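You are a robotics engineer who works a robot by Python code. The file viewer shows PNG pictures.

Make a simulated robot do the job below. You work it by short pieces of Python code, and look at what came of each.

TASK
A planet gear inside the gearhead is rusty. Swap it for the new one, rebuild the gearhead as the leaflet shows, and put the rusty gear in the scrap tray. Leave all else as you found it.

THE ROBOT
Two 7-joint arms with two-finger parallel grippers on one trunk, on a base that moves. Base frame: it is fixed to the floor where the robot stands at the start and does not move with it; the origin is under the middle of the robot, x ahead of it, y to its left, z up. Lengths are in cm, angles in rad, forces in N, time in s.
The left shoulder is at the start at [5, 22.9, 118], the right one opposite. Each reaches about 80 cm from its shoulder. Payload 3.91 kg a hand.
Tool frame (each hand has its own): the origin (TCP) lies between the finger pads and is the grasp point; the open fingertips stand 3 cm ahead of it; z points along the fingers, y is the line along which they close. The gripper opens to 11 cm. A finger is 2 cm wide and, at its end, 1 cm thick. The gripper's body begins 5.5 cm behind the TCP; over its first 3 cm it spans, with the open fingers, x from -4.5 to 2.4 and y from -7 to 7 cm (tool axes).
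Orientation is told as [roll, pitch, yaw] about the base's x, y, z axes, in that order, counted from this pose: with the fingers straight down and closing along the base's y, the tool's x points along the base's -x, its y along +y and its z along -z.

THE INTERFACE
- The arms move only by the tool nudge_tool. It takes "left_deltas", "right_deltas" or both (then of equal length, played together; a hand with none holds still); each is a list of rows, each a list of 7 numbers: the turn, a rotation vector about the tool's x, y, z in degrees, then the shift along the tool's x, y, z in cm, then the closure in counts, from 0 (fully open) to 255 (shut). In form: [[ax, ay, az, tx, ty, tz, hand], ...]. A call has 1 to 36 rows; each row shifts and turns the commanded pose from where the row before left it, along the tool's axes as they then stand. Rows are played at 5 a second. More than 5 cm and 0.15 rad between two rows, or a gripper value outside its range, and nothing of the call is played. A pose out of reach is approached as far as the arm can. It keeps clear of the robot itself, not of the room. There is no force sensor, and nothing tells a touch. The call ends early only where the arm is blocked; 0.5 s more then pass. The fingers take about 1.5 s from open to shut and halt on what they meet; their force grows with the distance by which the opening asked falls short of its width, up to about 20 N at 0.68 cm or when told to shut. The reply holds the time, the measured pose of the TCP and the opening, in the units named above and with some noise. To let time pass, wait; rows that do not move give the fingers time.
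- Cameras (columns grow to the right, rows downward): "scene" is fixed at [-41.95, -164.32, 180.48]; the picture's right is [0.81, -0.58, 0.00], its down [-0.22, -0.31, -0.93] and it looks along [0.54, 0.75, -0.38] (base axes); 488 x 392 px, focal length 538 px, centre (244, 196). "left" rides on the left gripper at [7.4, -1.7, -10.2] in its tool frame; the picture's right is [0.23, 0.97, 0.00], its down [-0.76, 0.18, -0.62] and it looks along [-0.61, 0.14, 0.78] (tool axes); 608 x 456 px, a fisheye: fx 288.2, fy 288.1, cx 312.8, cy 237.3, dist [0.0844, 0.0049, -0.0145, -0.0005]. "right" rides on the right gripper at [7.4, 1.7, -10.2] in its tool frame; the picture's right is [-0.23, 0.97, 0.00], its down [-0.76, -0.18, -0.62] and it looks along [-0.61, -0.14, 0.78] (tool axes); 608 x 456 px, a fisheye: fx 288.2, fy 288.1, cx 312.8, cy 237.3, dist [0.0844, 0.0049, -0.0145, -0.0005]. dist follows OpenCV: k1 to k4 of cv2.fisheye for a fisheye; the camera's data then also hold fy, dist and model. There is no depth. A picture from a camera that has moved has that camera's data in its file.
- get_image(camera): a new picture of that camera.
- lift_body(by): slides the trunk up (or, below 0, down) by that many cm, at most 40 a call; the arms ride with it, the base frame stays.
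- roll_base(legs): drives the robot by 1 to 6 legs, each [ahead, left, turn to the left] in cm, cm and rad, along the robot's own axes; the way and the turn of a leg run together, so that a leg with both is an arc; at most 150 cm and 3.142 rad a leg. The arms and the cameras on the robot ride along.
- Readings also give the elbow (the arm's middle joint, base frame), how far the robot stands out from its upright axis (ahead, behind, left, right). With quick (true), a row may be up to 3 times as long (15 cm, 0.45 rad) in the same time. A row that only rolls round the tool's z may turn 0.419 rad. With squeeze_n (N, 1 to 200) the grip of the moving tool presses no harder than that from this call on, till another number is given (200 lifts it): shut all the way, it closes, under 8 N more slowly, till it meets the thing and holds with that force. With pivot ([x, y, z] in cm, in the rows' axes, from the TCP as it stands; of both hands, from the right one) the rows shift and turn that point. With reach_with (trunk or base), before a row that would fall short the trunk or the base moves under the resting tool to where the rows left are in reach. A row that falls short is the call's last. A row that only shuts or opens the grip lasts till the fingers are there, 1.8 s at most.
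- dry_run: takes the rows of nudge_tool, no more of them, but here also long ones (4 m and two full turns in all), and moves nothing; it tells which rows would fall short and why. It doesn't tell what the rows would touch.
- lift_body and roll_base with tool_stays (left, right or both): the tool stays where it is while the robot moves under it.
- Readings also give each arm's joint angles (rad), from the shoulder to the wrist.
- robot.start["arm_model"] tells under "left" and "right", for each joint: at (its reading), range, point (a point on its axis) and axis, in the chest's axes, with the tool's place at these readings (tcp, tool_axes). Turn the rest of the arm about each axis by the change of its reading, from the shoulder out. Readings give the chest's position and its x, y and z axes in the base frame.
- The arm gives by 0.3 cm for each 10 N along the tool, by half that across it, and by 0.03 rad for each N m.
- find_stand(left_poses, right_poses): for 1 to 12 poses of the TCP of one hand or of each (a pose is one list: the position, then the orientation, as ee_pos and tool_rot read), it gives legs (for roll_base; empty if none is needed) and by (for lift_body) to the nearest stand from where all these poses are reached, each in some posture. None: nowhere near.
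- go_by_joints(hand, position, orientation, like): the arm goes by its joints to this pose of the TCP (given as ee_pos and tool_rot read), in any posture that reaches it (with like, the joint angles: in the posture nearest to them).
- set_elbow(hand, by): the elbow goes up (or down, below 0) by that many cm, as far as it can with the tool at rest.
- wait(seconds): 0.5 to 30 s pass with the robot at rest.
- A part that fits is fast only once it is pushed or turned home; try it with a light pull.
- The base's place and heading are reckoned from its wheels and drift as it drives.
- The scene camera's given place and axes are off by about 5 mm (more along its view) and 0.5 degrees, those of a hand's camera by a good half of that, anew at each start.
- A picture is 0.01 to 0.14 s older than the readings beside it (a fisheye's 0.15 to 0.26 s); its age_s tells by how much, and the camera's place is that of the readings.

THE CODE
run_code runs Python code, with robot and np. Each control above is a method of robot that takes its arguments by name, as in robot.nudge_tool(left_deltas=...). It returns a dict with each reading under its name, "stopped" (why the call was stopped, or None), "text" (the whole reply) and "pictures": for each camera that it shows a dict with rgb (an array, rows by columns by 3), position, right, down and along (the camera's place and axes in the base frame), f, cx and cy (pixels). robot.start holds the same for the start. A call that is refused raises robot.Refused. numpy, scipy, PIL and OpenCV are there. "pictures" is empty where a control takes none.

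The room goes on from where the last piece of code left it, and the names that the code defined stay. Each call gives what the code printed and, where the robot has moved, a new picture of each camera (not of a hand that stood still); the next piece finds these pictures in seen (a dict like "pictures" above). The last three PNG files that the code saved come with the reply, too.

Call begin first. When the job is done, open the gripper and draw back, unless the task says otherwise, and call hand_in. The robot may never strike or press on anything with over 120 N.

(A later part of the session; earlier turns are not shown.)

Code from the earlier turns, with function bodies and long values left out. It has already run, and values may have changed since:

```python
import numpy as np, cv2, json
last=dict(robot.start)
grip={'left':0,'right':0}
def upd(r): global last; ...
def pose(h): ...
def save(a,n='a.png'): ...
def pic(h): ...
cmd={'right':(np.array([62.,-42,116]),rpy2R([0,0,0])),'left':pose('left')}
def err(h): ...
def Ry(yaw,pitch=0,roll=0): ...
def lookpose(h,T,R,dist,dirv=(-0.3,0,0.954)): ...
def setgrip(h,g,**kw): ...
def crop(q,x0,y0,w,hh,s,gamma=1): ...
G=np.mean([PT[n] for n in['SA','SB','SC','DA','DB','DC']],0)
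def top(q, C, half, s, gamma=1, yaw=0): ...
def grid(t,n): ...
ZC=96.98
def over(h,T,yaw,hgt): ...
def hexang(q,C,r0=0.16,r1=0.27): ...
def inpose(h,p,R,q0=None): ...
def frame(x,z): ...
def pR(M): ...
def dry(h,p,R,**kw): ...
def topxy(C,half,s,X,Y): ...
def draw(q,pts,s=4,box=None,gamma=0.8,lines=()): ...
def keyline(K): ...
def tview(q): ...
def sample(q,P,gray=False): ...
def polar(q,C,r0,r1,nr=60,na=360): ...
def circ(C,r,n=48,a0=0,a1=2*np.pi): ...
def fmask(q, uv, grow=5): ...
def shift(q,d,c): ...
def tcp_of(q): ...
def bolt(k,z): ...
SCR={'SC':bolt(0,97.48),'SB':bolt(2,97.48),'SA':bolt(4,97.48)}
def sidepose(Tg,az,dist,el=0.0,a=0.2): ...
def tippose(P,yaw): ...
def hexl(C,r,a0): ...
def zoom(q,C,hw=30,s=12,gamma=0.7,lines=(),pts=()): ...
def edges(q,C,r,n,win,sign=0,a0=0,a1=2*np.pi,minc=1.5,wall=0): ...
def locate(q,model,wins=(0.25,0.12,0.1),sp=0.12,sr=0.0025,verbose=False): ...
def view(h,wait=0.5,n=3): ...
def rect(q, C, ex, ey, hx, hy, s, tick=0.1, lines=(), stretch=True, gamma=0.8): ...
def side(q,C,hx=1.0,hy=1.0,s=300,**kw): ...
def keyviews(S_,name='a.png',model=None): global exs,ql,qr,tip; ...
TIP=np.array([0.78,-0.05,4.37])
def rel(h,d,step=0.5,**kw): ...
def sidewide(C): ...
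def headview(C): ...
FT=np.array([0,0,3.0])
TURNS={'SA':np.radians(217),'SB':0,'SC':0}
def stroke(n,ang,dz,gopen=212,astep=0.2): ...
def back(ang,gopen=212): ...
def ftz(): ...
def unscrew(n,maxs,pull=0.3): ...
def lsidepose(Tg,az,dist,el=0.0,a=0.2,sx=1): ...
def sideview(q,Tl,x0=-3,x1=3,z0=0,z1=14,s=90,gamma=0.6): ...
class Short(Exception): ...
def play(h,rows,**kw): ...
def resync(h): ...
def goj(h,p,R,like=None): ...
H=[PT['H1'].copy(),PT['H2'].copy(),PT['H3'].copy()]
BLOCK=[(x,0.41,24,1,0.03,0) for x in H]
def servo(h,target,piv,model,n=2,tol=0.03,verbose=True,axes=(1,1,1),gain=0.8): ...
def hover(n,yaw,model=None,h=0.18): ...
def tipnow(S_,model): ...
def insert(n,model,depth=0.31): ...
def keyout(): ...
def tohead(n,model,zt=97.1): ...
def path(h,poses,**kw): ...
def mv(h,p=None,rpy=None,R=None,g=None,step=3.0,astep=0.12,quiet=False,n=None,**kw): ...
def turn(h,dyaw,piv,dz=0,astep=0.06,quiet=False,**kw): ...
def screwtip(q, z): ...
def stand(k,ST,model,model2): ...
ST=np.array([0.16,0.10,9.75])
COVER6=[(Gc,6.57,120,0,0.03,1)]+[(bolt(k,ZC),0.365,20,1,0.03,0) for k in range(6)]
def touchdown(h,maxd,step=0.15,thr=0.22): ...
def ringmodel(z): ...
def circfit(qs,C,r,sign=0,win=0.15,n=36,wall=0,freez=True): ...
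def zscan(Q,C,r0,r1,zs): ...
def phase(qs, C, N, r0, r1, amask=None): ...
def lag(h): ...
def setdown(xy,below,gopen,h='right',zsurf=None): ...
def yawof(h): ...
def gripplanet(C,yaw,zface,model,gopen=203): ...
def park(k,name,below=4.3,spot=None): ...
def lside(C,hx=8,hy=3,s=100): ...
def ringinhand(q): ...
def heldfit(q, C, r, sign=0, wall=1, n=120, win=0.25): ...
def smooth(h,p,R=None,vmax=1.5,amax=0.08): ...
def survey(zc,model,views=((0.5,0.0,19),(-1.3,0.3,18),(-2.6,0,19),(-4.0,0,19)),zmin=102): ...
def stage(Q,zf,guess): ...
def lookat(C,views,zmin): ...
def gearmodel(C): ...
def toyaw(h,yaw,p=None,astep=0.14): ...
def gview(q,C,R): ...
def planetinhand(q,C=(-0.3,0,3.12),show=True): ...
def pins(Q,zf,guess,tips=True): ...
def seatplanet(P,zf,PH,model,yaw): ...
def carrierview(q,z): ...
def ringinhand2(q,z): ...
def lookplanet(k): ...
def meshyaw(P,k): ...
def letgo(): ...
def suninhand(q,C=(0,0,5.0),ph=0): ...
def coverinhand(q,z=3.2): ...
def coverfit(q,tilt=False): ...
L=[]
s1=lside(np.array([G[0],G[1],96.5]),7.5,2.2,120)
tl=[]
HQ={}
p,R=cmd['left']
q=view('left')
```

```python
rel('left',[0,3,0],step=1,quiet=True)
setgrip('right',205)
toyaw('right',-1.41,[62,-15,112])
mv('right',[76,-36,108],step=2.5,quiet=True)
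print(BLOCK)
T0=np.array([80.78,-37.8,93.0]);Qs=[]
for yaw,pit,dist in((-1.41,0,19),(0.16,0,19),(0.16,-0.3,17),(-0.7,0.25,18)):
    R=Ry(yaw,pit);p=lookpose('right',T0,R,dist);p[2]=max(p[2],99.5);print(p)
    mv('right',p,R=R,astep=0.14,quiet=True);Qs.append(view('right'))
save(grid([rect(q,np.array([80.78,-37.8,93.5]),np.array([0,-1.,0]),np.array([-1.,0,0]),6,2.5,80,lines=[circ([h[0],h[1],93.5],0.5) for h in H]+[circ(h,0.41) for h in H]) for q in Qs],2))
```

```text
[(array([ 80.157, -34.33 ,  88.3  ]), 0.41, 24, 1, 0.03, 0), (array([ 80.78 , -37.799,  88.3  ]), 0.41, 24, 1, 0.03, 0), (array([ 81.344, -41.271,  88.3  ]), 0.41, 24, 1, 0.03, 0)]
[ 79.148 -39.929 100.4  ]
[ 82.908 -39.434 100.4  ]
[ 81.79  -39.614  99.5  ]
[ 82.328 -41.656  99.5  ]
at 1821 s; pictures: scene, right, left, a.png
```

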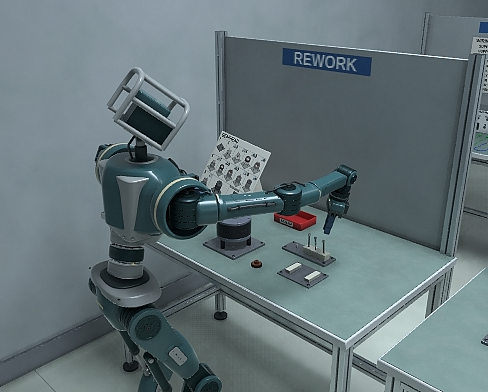

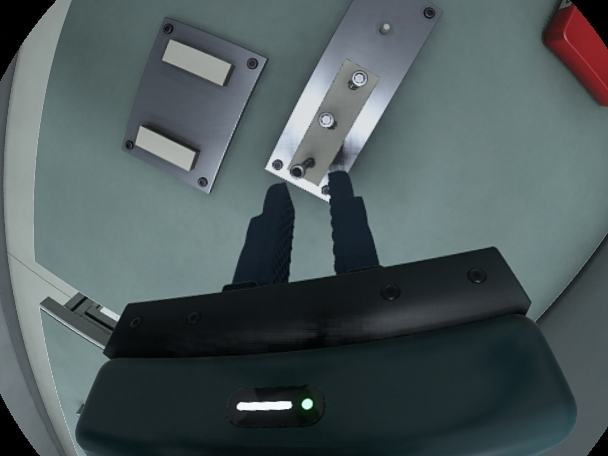

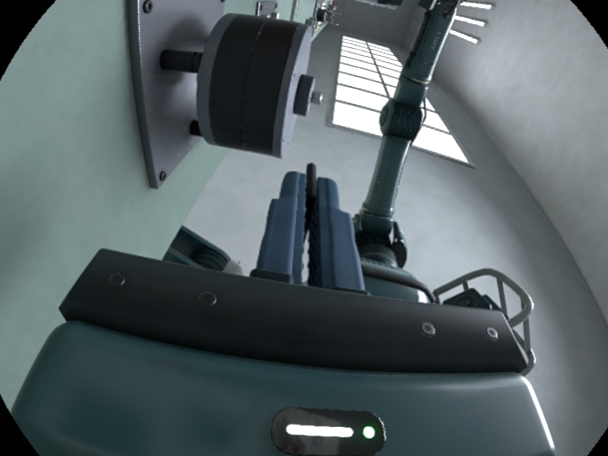

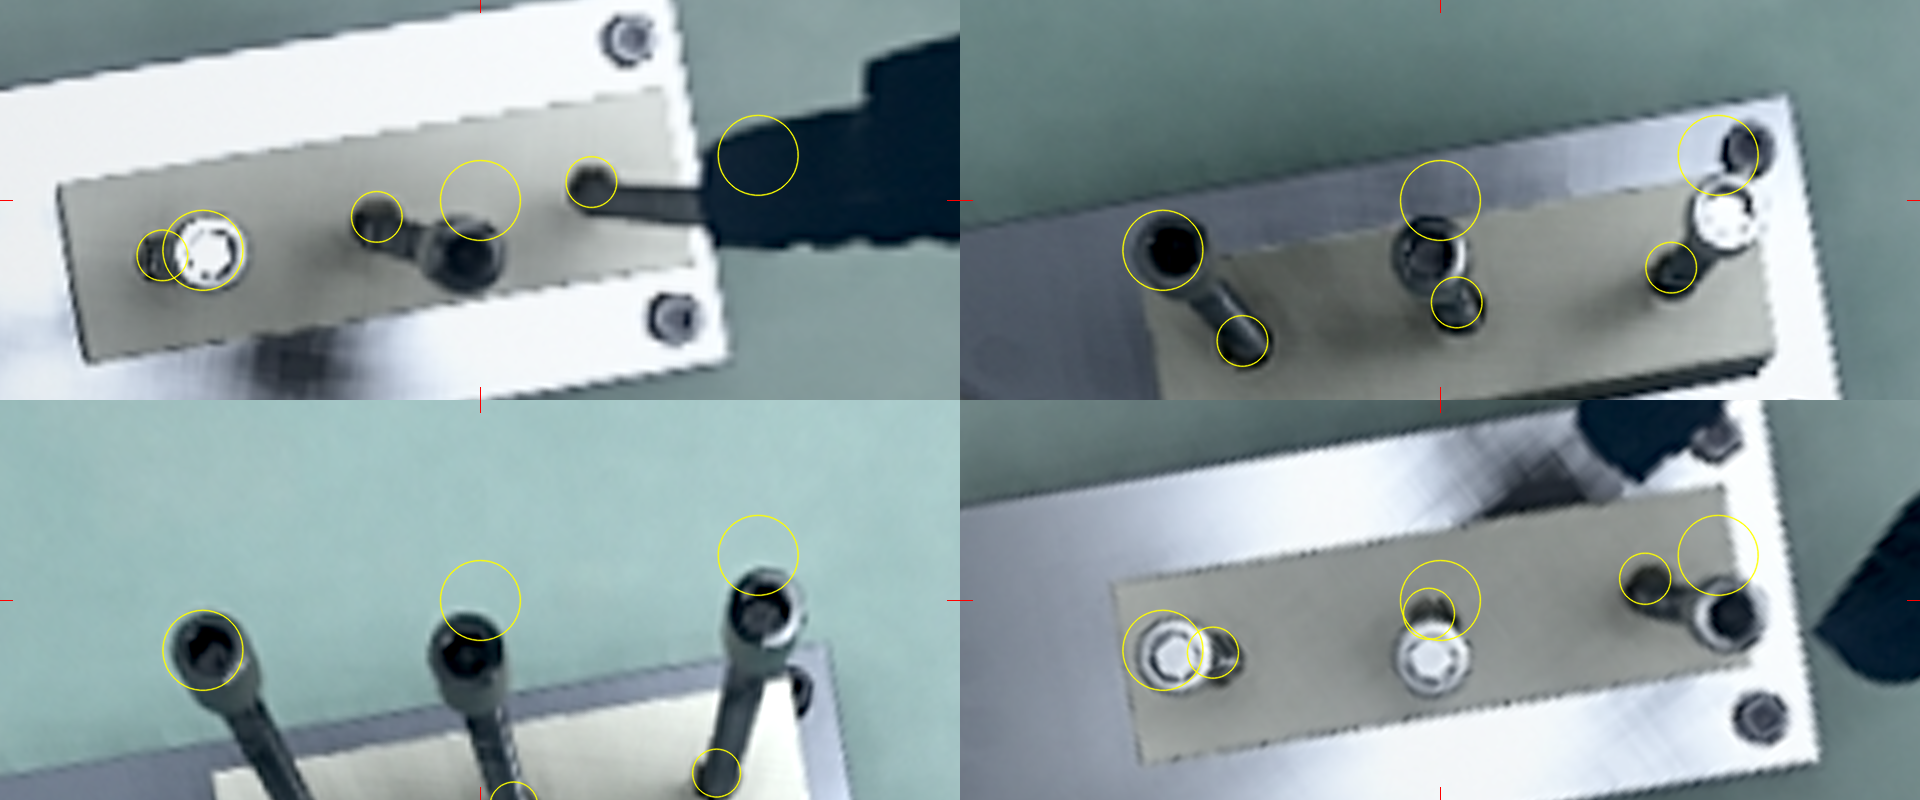

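```python
HD=[]
for k,off in enumerate(((-0.02,-0.08),(-0.67,0.13),(-0.72,-0.09))):
    qs=[Qs[i] for i in ((0,1,2,3) if k<2 else (1,2,3))]
    x,m=circfit(qs,np.array([H[k][0]+off[0],H[k][1]+off[1],93.5]),0.5,0,0.12,32);HD.append(x[:3]);print(k,x,m,x[:2]-H[k][:2])
def gohead(k,yaw,gopen=190,depth=0.75,shift=(0,0)):
    setgrip('right',gopen)
    c=np.array([H[k][0]+shift[0],H[k][1]+shift[1],HD[k][2]])
    mv('right',[*cmd['right'][0][:2],max(cmd['right'][0][2],101)],quiet=True)
    toyaw('right',yaw,c+[0,0,7])
    mv('right',c+[0,0,3.8],step=1,quiet=True)
    M=[(h,0.41,24,1,0.03,0) for h in H]+[(HD[j],0.5,24,0,0.03,0) for j in INBLOCK]
    q0=view('right')
    rel('right',[0,0,-0.8-depth],step=0.3,quiet=True);q1=view('right');print(tcp_of(q1)[0]-c,err('right'))
    L=[circ(h,0.41) for h in H]+[circ(HD[j],0.5) for j in INBLOCK]
    save(np.hstack([draw(q,[],6,(245,110,130,140),0.7,lines=L) for q in(q0,q1)]))
INBLOCK=[0,1,2]
gohead(0,-1.41,200,shift=(-0.03,-0.05))
```

```text
0 [ 80.121 -34.418  93.613   0.432] 0.011578352982530765 [-0.037 -0.088]
1 [ 80.086 -37.636  93.547   0.478] 0.014986968137704226 [-0.694  0.163]
2 [ 80.62  -41.352  93.612   0.47 ] 0.018867070745045456 [-0.724 -0.081]
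[ 0.055 -0.013  2.313] (array([ 0.008, -0.072,  0.006]), array([-0.005, -0.004,  0.004]))
at 1830 s; pictures: scene, right, a.png
```

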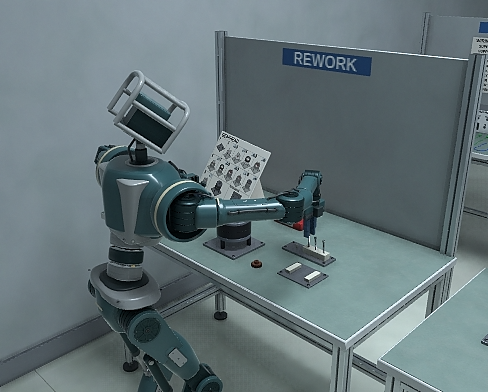

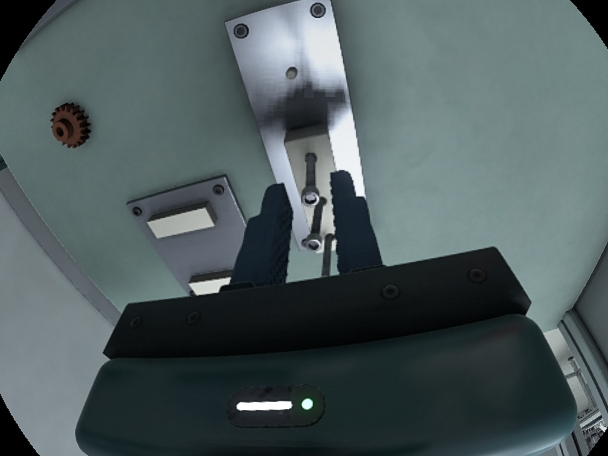

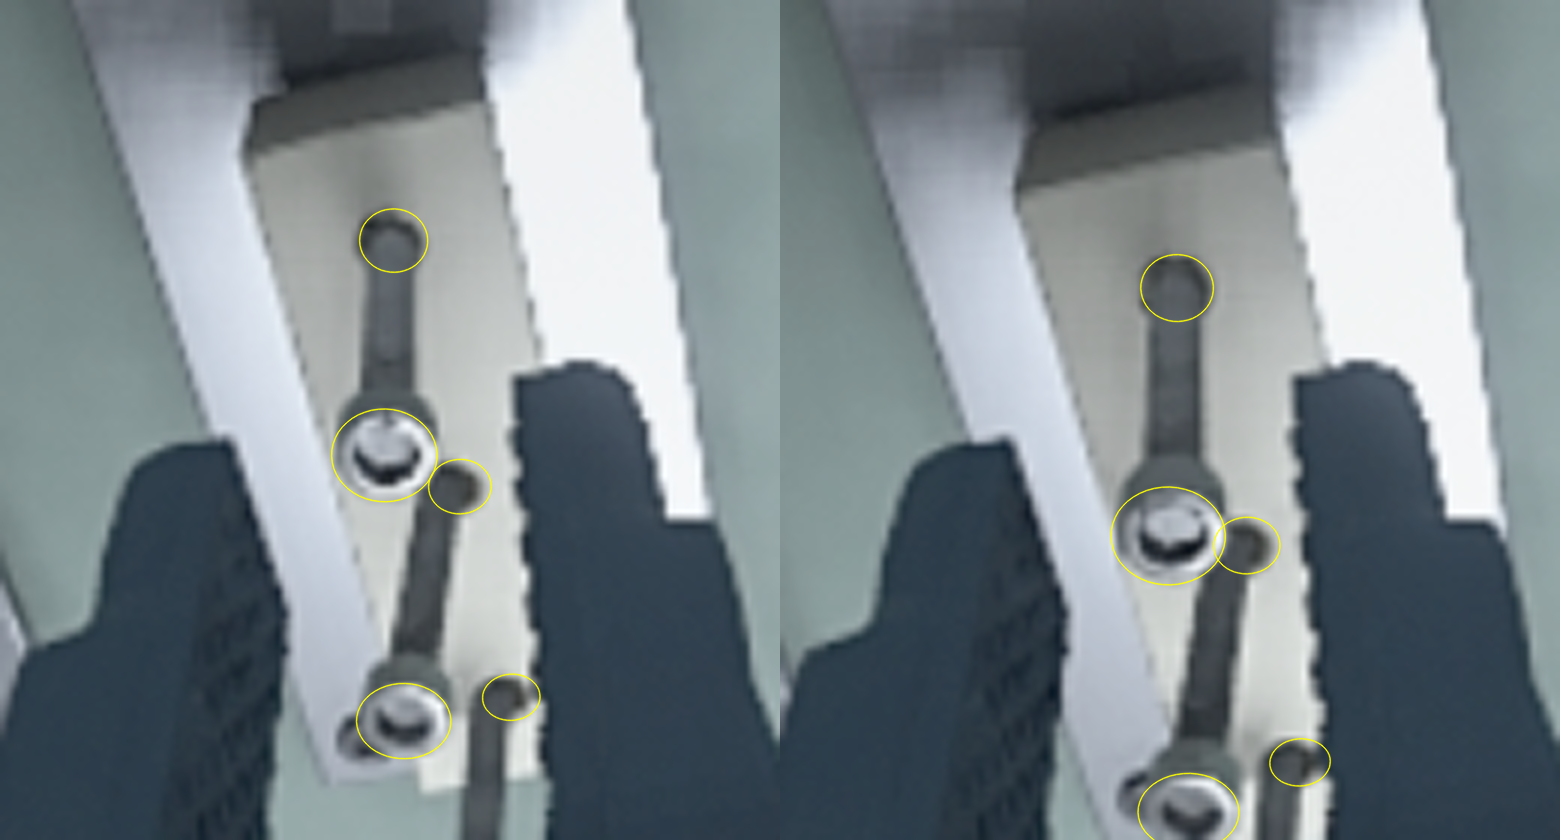

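```python
def pullscrew():
    w=setgrip('right',255);print('w',w);assert 0.7<w<1.15
    q0=view('right')
    rel('right',[0,0,3.2],step=0.3,quiet=True);print('lag',lag('right'))
    mv('right',[*cmd['right'][0][:2],110],step=2,quiet=True)
    mv('right',[74,-24,110],step=2,quiet=True);q=view('right')
    tq=tview(q)
    ims=[draw(tview(x),[],9,(285,125,55,95),0.7,lines=[circ([0,0,9.85],0.23),circ([0,0,2.3],0.5),circ([0,0,6],0.3)]) for x in(q0,q)]
    save(np.hstack(ims));return q
q=pullscrew();INBLOCK=[1,2]
```

```text
w 0.92
lag 0.05065842770836326
at 1838 s; pictures: scene, right, a.png
```

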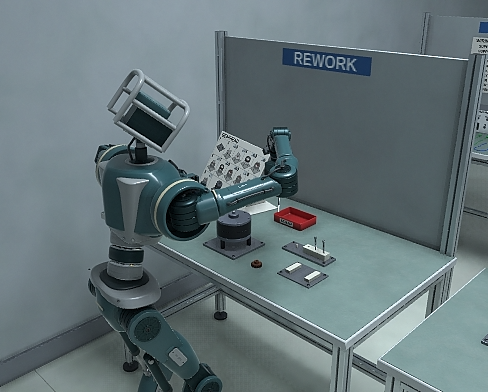

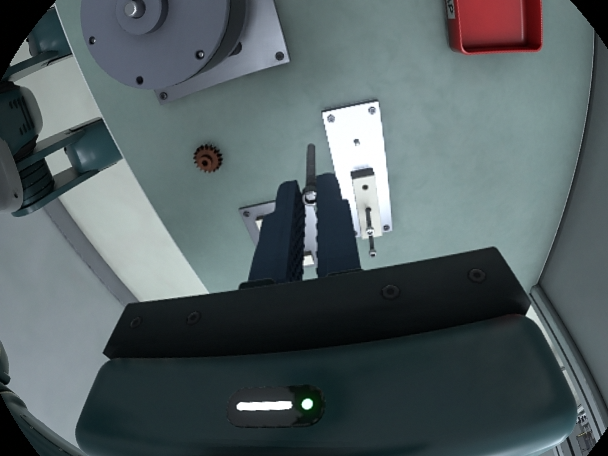

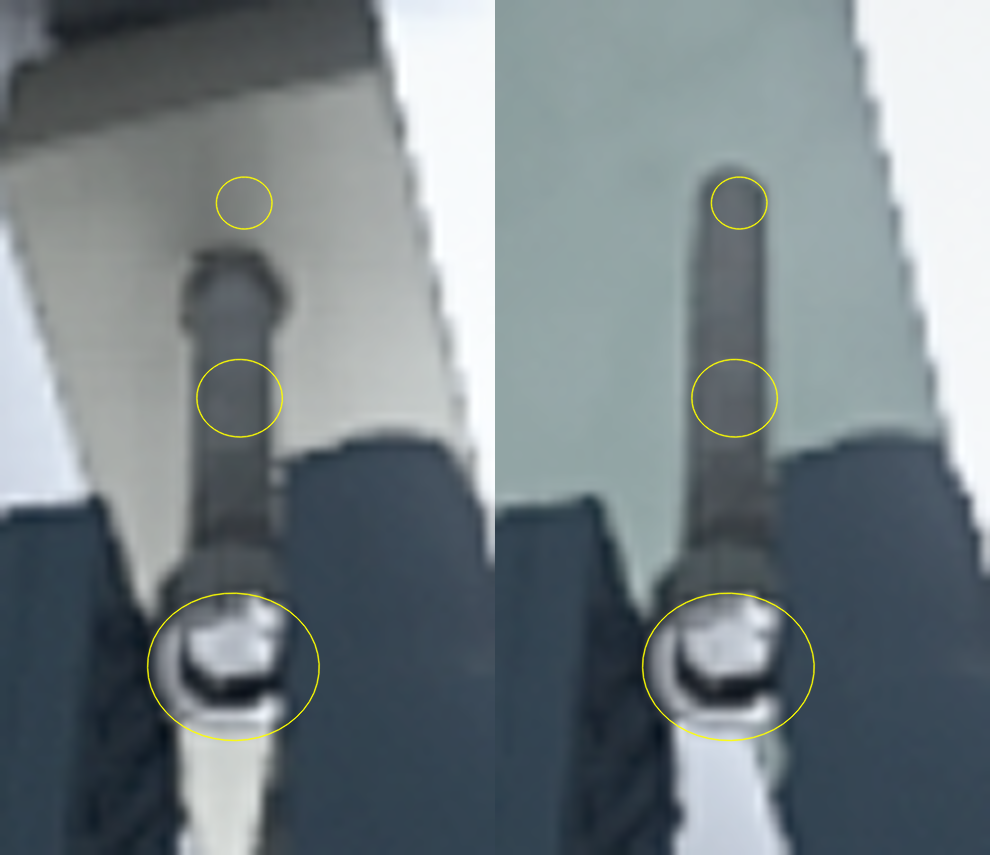

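```python
ST=np.array([0.07,-0.06,9.87])
def abovehole(n,yaw,model):
    T=np.array([*SCR[n][:2],ZC]);R=Ry(yaw)
    toyaw('right',yaw,T+[0,0,4.5]-R@ST)
    mv('right',T+[0,0,1.2]-R@ST,step=1,quiet=True)
    servo('right',T+[0,0,1.2],ST,model,n=1,tol=0.04)
    rel('right',[0,0,-0.9],step=0.3,quiet=True)
    q,e=servo('right',T+[0,0,0.3],ST,model,n=3,tol=0.035)
    a=zoom(q,T,20,14,lines=[circ(T,0.365)]);b=lside(T+[0,0,0.5],1.4,1.4,200)
    save(np.hstack([a,b]) if a.shape[0]==b.shape[0] else a);return q,e
CM={'SC':[COVER6[i] for i in(0,2,3,4,5,6)],'SB':[COVER6[i] for i in(0,2,4,5,6)],'SA':[COVER6[i] for i in(0,2,4,6)]}
q,e=abovehole('SC',0.16,CM['SC'])
```

```text
servo err [0.105 0.046 0.002]
servo err [ 0.046 -0.031 -0.003]
servo err [0.007 0.041 0.035]
servo err [-0.041 -0.031  0.032]
servo err [ 0.009  0.044 -0.074]
servo err [-0.034 -0.031  0.014]
at 1848 s; pictures: scene, right, a.png
```

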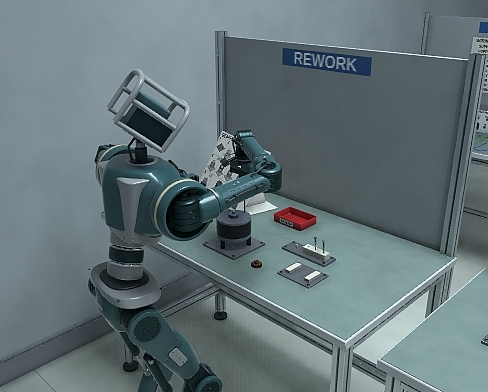

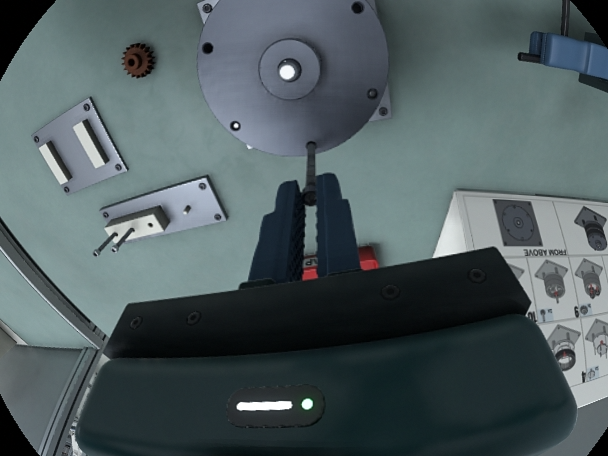

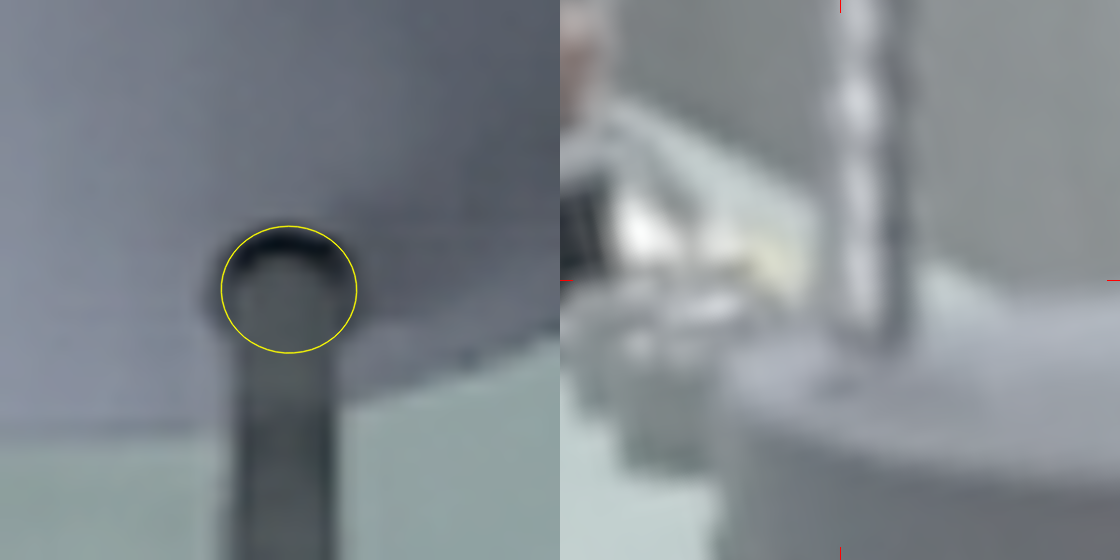

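```python
def feed(n,model,e):
    T=np.array([*SCR[n][:2],ZC]);h=0.3+e[2];tl=[]
    for nxt in(-0.3,-0.9,-1.6,-2.6,-3.5,-4.0,-5.0,-6.0,-6.3):
        # aim the head, not the tip, at the hole's axis once the tip is in
        pv=np.array([*(ST[:2]+(SHD[:2]-ST[:2])*min(1,max(0,-nxt/4))),ST[2]])
        rel('right',[-0.5*e[0],-0.5*e[1],nxt-h],step=0.12,quiet=True)
        q,e=servo('right',T+[0,0,nxt],pv,model,n=0,verbose=False);h=nxt+e[2];l=lag('right');print('aim',nxt,'off',e,'lag %.2f'%l,last['right_gripper_width'])
        tl.append(crop(q,285,130,55,85,4,0.7))
        if e[2]>0.2 and l>0.15: print('held up');break
    save(grid(tl,9));return h,e
SHD=np.array([0.06,0,2.3])
h,e=feed('SC',CM['SC'],e)
```

```text
aim -0.3 off [ 0.055  0.001 -0.021] lag -0.05 0.92
aim -0.9 off [0.053 0.038 0.056] lag 0.09 0.92
aim -1.6 off [-0.077 -0.012 -0.034] lag -0.02 0.92
aim -2.6 off [ 0.025 -0.068 -0.034] lag -0.03 0.92
aim -3.5 off [-0.038  0.028 -0.031] lag 0.05 0.92
aim -4.0 off [ 0.035  0.095 -0.016] lag -0.07 0.92
aim -5.0 off [ 0.01   0.065 -0.004] lag -0.01 0.92
aim -6.0 off [-0.061 -0.064 -0.022] lag -0.06 0.92
aim -6.3 off [ 0.033 -0.02  -0.042] lag -0.08 0.92
at 1867 s; pictures: scene, right, a.png
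```

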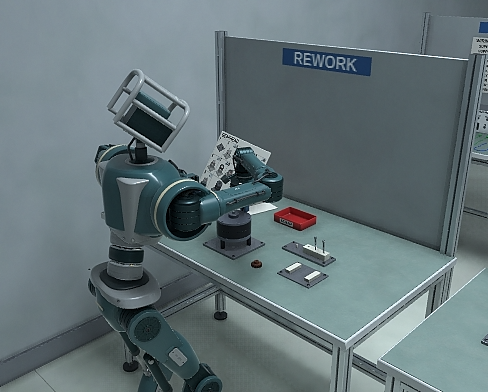

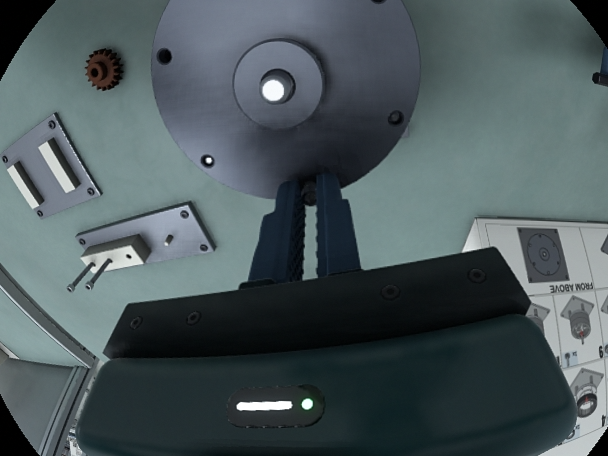

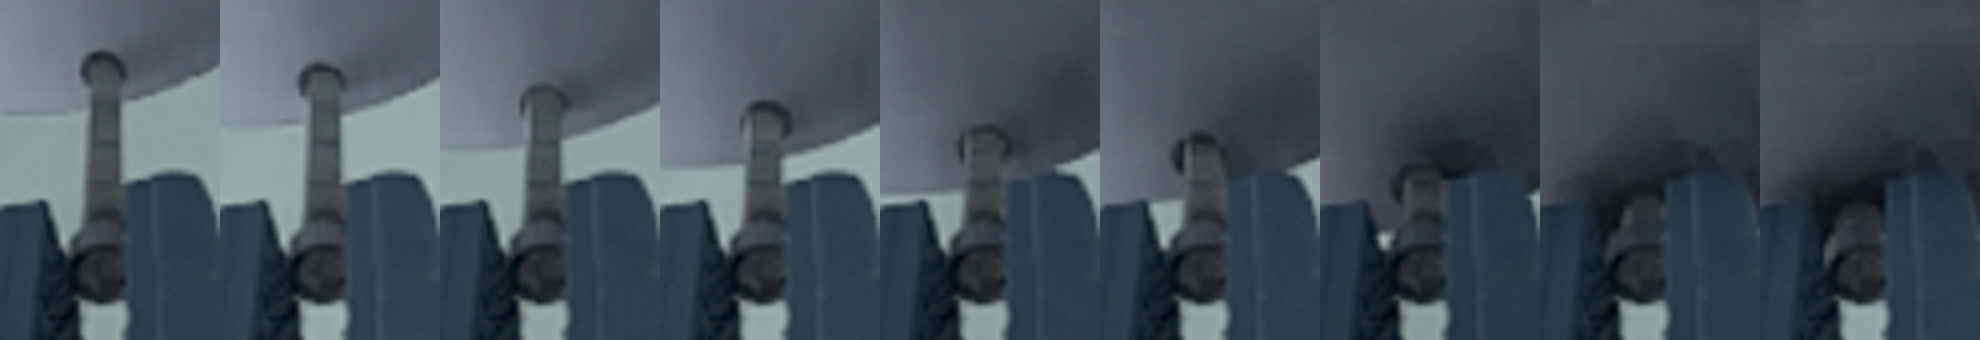

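```python
def tothread(model):
    L=[]
    for i in range(4):
        rel('right',[0,0,-0.09],step=0.045,quiet=True);q=locate(view('right',n=2),model);l=lag('right');z=(tcp_of(q)[0]+tcp_of(q)[1]@FT)[2];L.append((round(float(l),2),round(float(z),2)))
        if l>0.12 or z<97.15: break
    print('lag, fingertip z',L)
tothread(CM['SC'])
print(last['right_joint angles'])
T=np.array([*SCR['SC'][:2],ZC]);s0=lside(T+[0,0,0.7],1.4,1.4,200)
setgrip('right',208);rel('right',[0,0,2.5],step=0.5,quiet=True)
s1=lside(T+[0,0,0.7],1.4,1.4,200);save(np.hstack([s0,s1]))
```

```text
lag, fingertip z [(-0.08, 97.4), (0.01, 97.44), (0.09, 97.4), (0.16, 97.4)]
[1.569, 0.031, -1.525, 1.316, -1.587, 1.616, -2.016]
at 1875 s; pictures: scene, right, a.png
```

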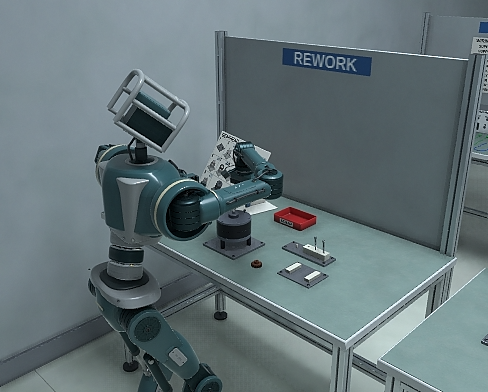

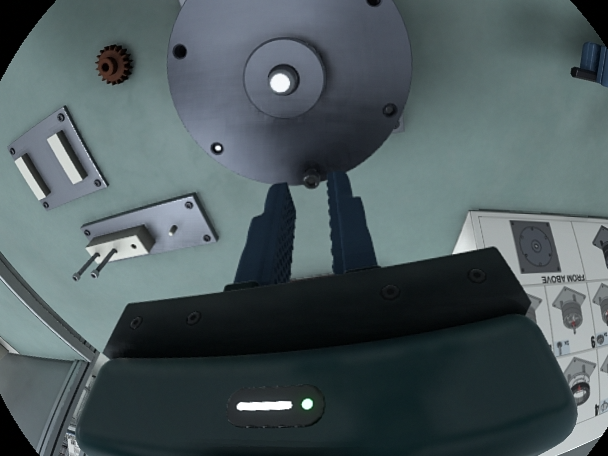

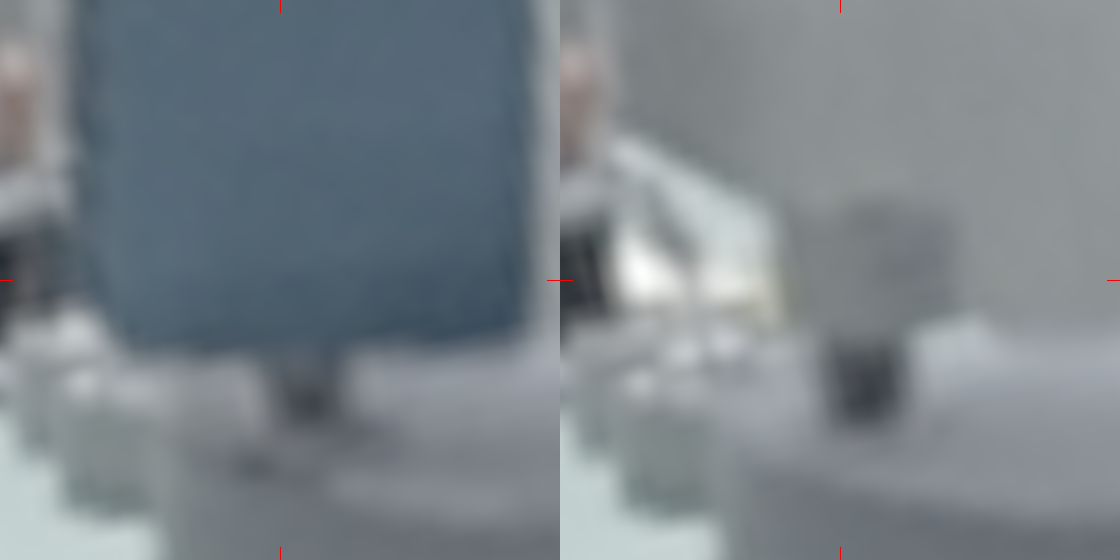

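```python
mv('right',[*cmd['right'][0][:2],106],step=2,quiet=True)
gohead(1,-1.80,180,shift=(-0.08,0.0))
```

```text
[0.03  0.001 2.251] (array([-0.072, -0.009, -0.014]), array([0.003, 0.002, 0.002]))
at 1884 s; pictures: scene, right, a.png
```

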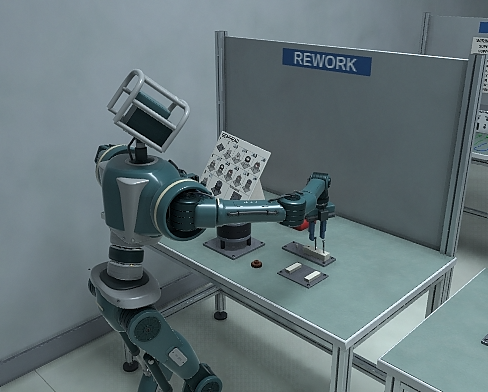

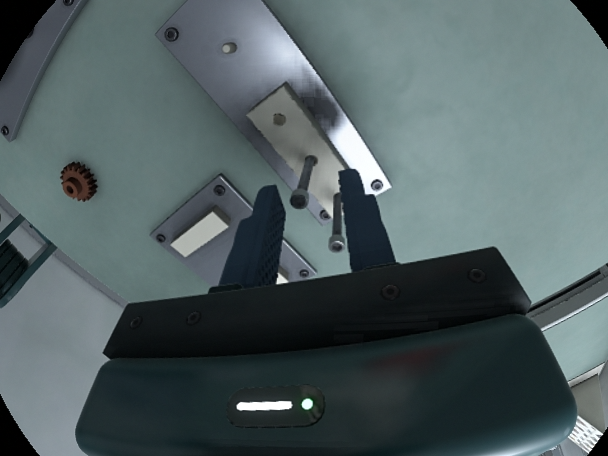

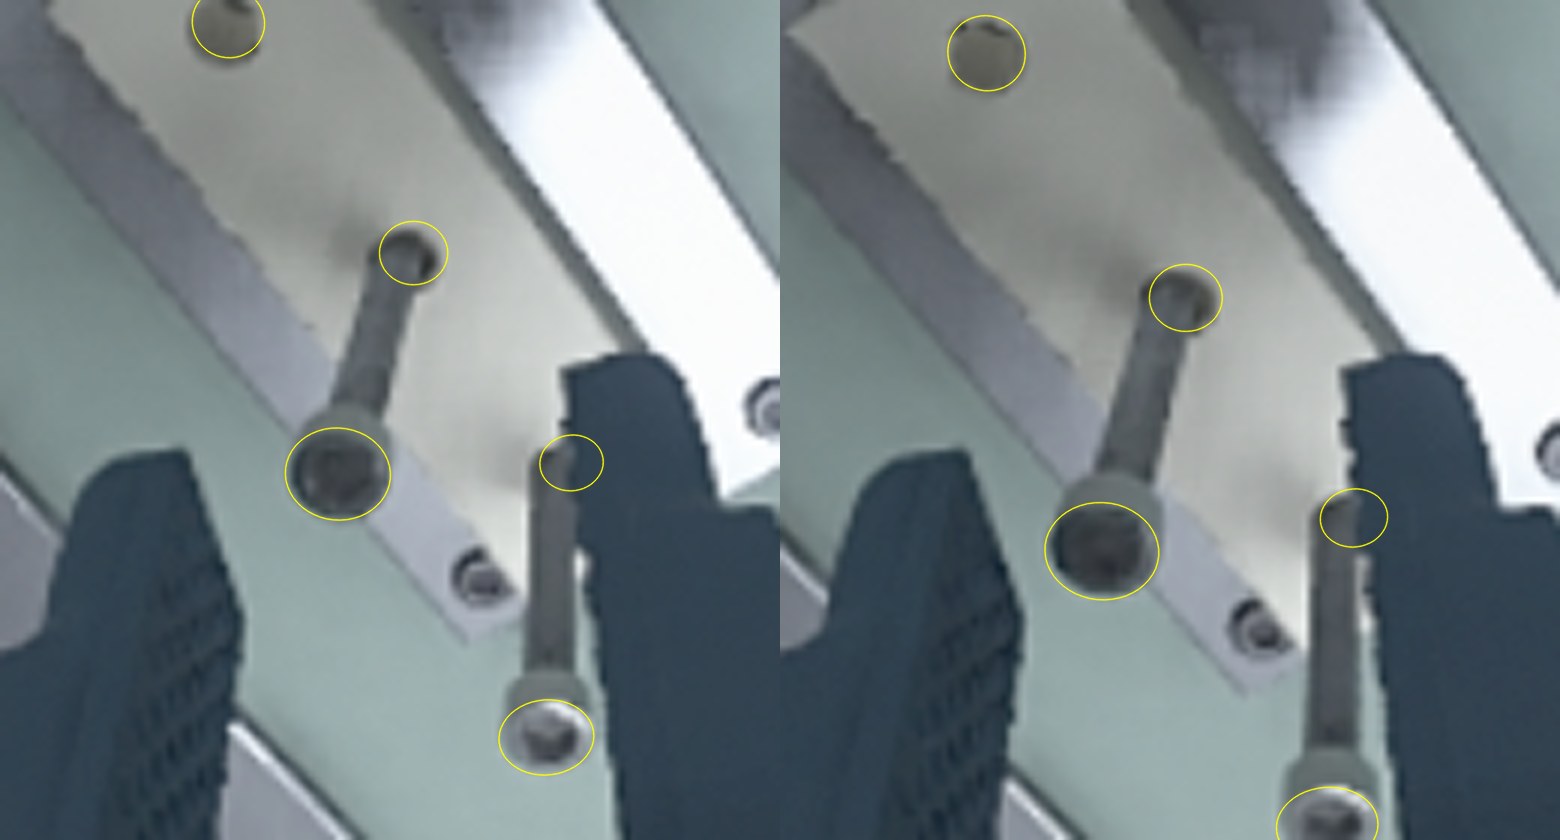

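```python
def slowclose(g0,g1,n=10):
    rows=[[0,0,0,0,0,0,int(g)] for g in np.linspace(g0,g1,n+1)[1:]];grip['right']=g1
    upd(robot.nudge_tool(right_deltas=rows));return last['right_gripper_width']
print(slowclose(180,228,5))
q=pullscrew();INBLOCK=[2]
```

```text
1.19
w 0.85
lag 0.12060432157586831
at 1894 s; pictures: scene, right, a.png
```

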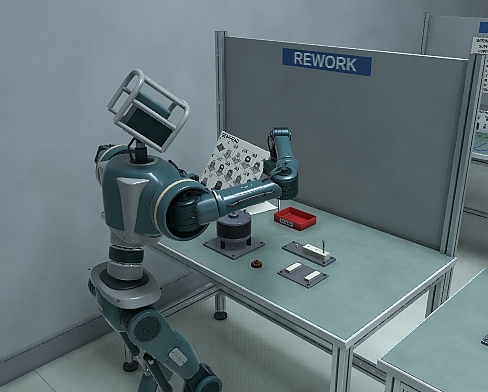

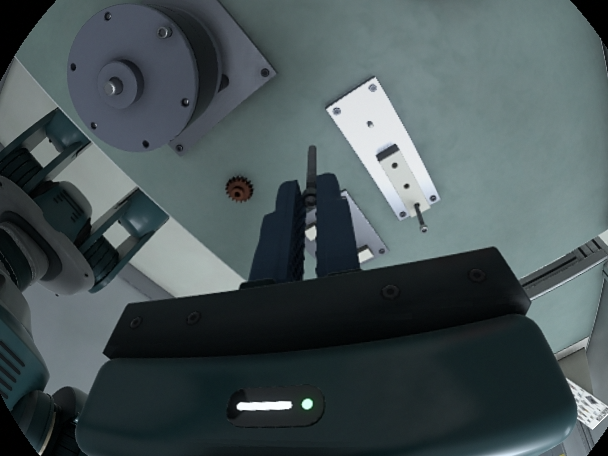

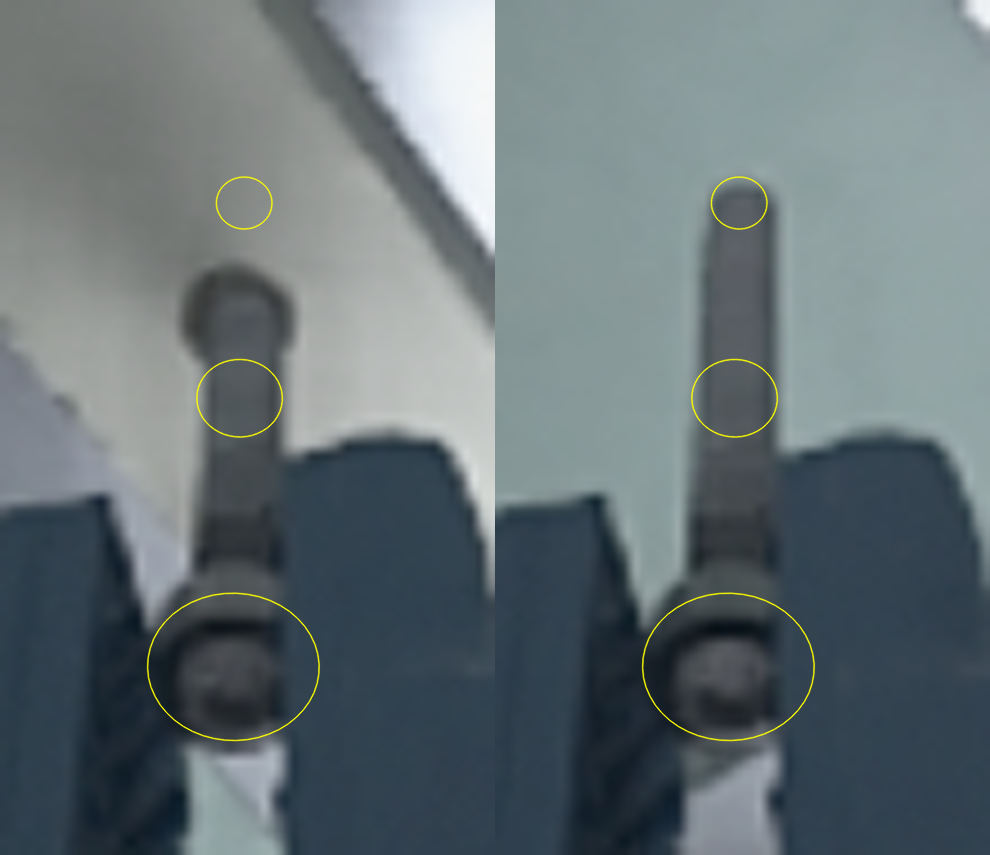

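```python
ST=np.array([-0.04,0.01,9.85]);SHD=np.array([-0.05,0,2.25])
mv('right',[*cmd['right'][0][:2],113],quiet=True)
q,e=abovehole('SB',-4.03,CM['SB'])
```

```text
servo err [ 0.09   0.043 -0.007]
servo err [0.087 0.07  0.077]
servo err [0.038 0.007 0.021]
servo err [-0.044  0.063  0.001]
servo err [0.042 0.006 0.004]
servo err [ 0.04   0.009 -0.117]
at 1905 s; pictures: scene, right, a.png
```

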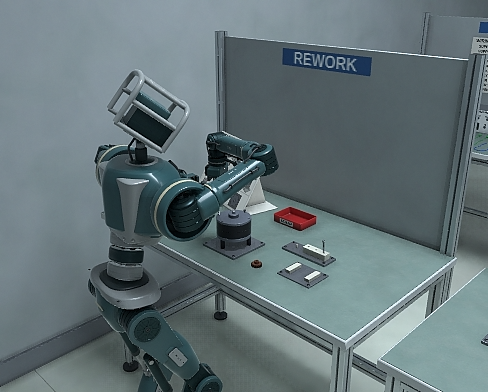

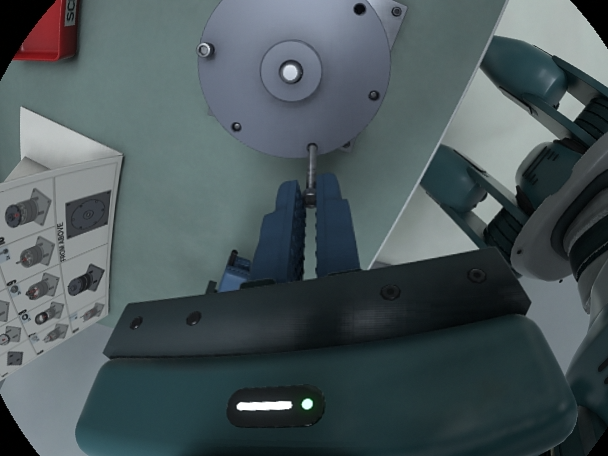

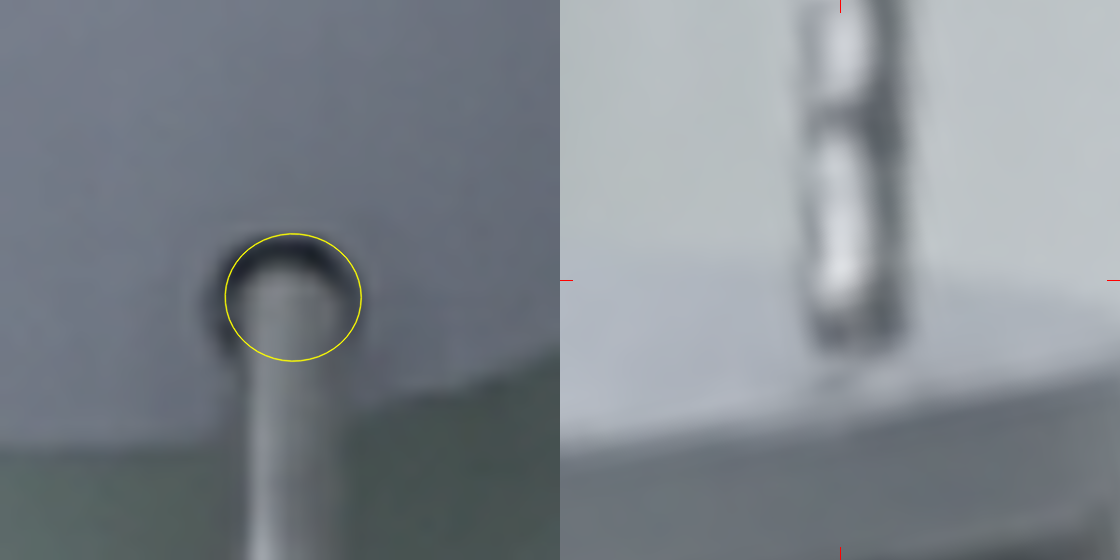

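```python
h,e=feed('SB',CM['SB'],e)
if h<-6.1:
    tothread(CM['SB'])
    T=np.array([*SCR['SB'][:2],ZC])
    setgrip('right',208);rel('right',[0,0,2.5],step=0.5,quiet=True)
    save(lside(T+[0,0,0.7],1.4,1.4,200),'b.png')
```

```text
aim -0.3 off [-0.026 -0.046  0.104] lag -0.03 0.85
aim -0.9 off [-0.033 -0.007 -0.033] lag 0.05 0.85
aim -1.6 off [-0.067  0.03  -0.033] lag -0.11 0.85
aim -2.6 off [-0.01  -0.057 -0.01 ] lag 0.00 0.85
aim -3.5 off [-0.049  0.022 -0.002] lag 0.09 0.85
aim -4.0 off [ 0.051 -0.016 -0.113] lag -0.08 0.85
aim -5.0 off [0.005 0.021 0.083] lag -0.01 0.85
aim -6.0 off [ 0.039  0.022 -0.022] lag -0.01 0.85
aim -6.3 off [0.057 0.039 0.004] lag -0.07 0.85
lag, fingertip z [(-0.08, 97.48), (0.04, 97.36), (-0.02, 97.3), (0.08, 97.31)]
at 1932 s; pictures: scene, right, a.png, b.png
```

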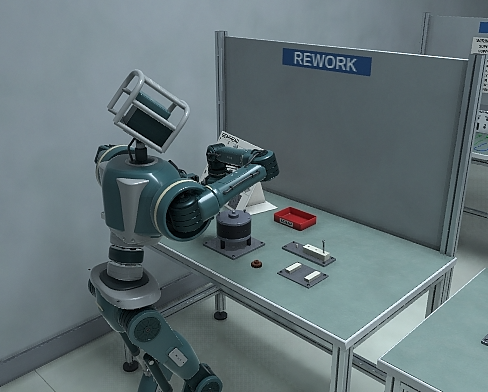

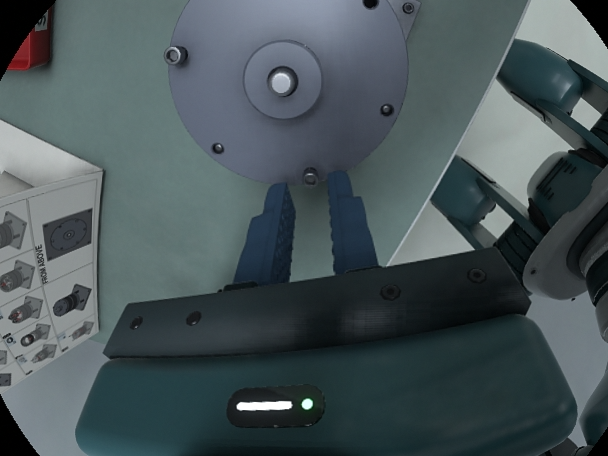

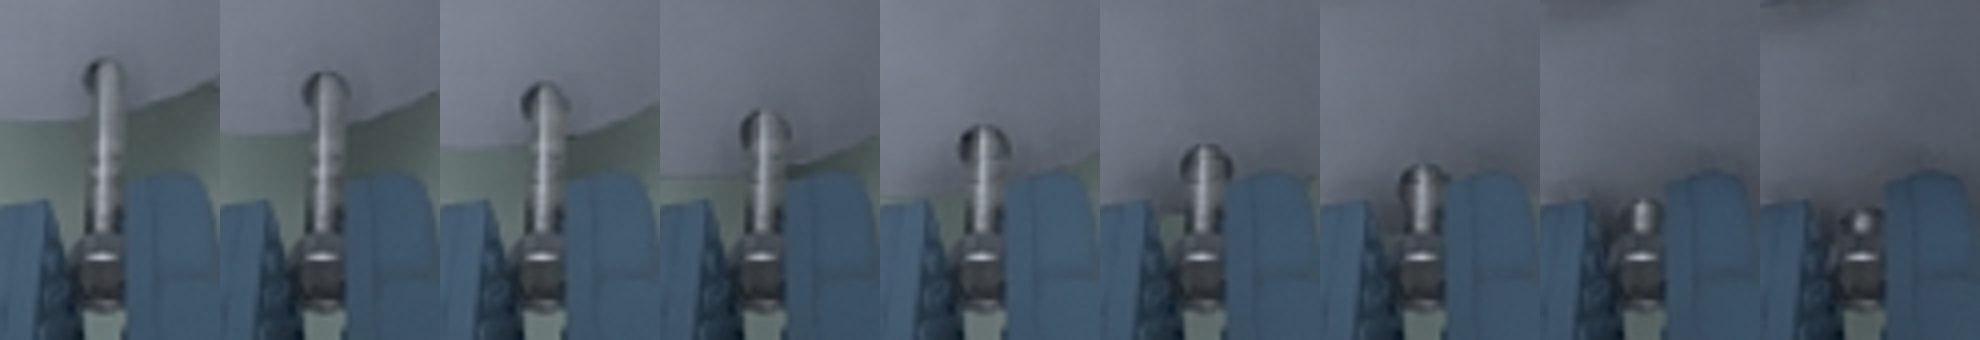

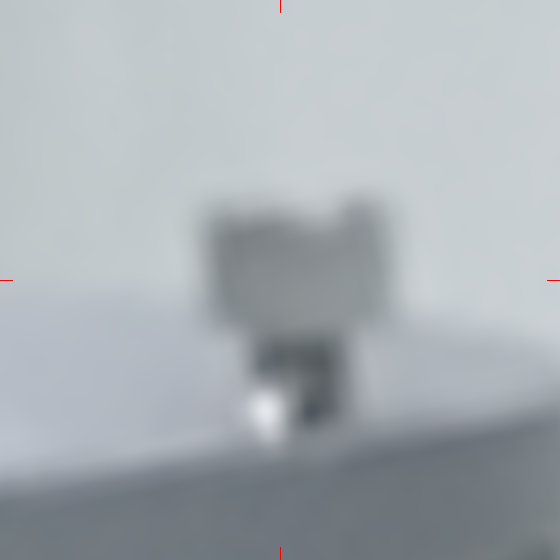

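```python
mv('right',[*cmd['right'][0][:2],106],step=2,quiet=True)
toyaw('right',-1.46,[66,-20,106])
gohead(2,-1.46,180,shift=(-0.08,-0.03))
```

```text
[ 0.016 -0.023  2.3  ] (array([ 0.042, -0.088,  0.016]), array([ 0.   , -0.004, -0.001]))
at 1945 s; pictures: scene, right, a.png
```

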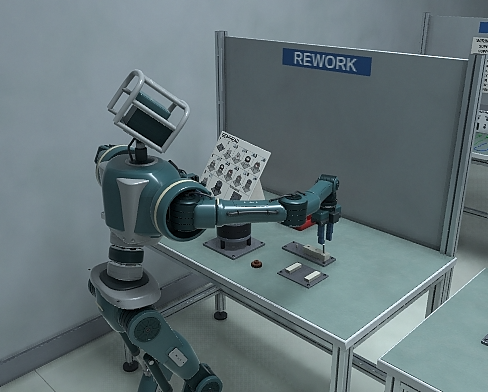

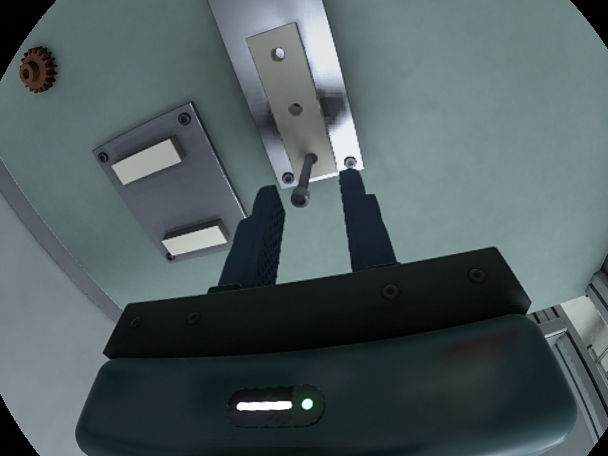

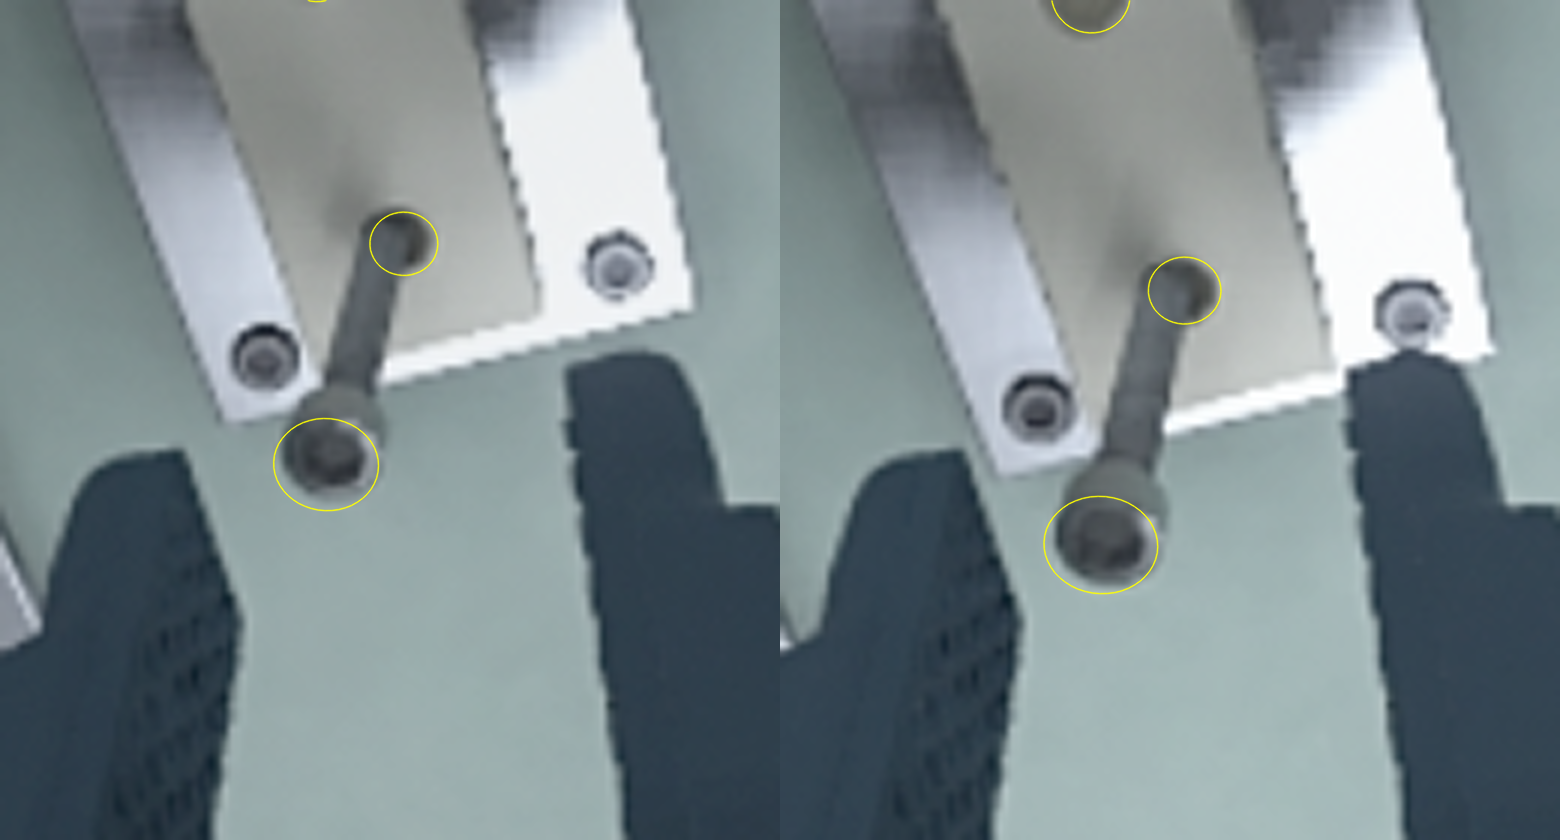

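```python
rel('right',[0,0,-0.05],quiet=True)
print(slowclose(180,228,5))
q=pullscrew();INBLOCK=[]
```

```text
1.16
w 0.9
lag 0.11039976082192737
at 1956 s; pictures: scene, right, a.png
```

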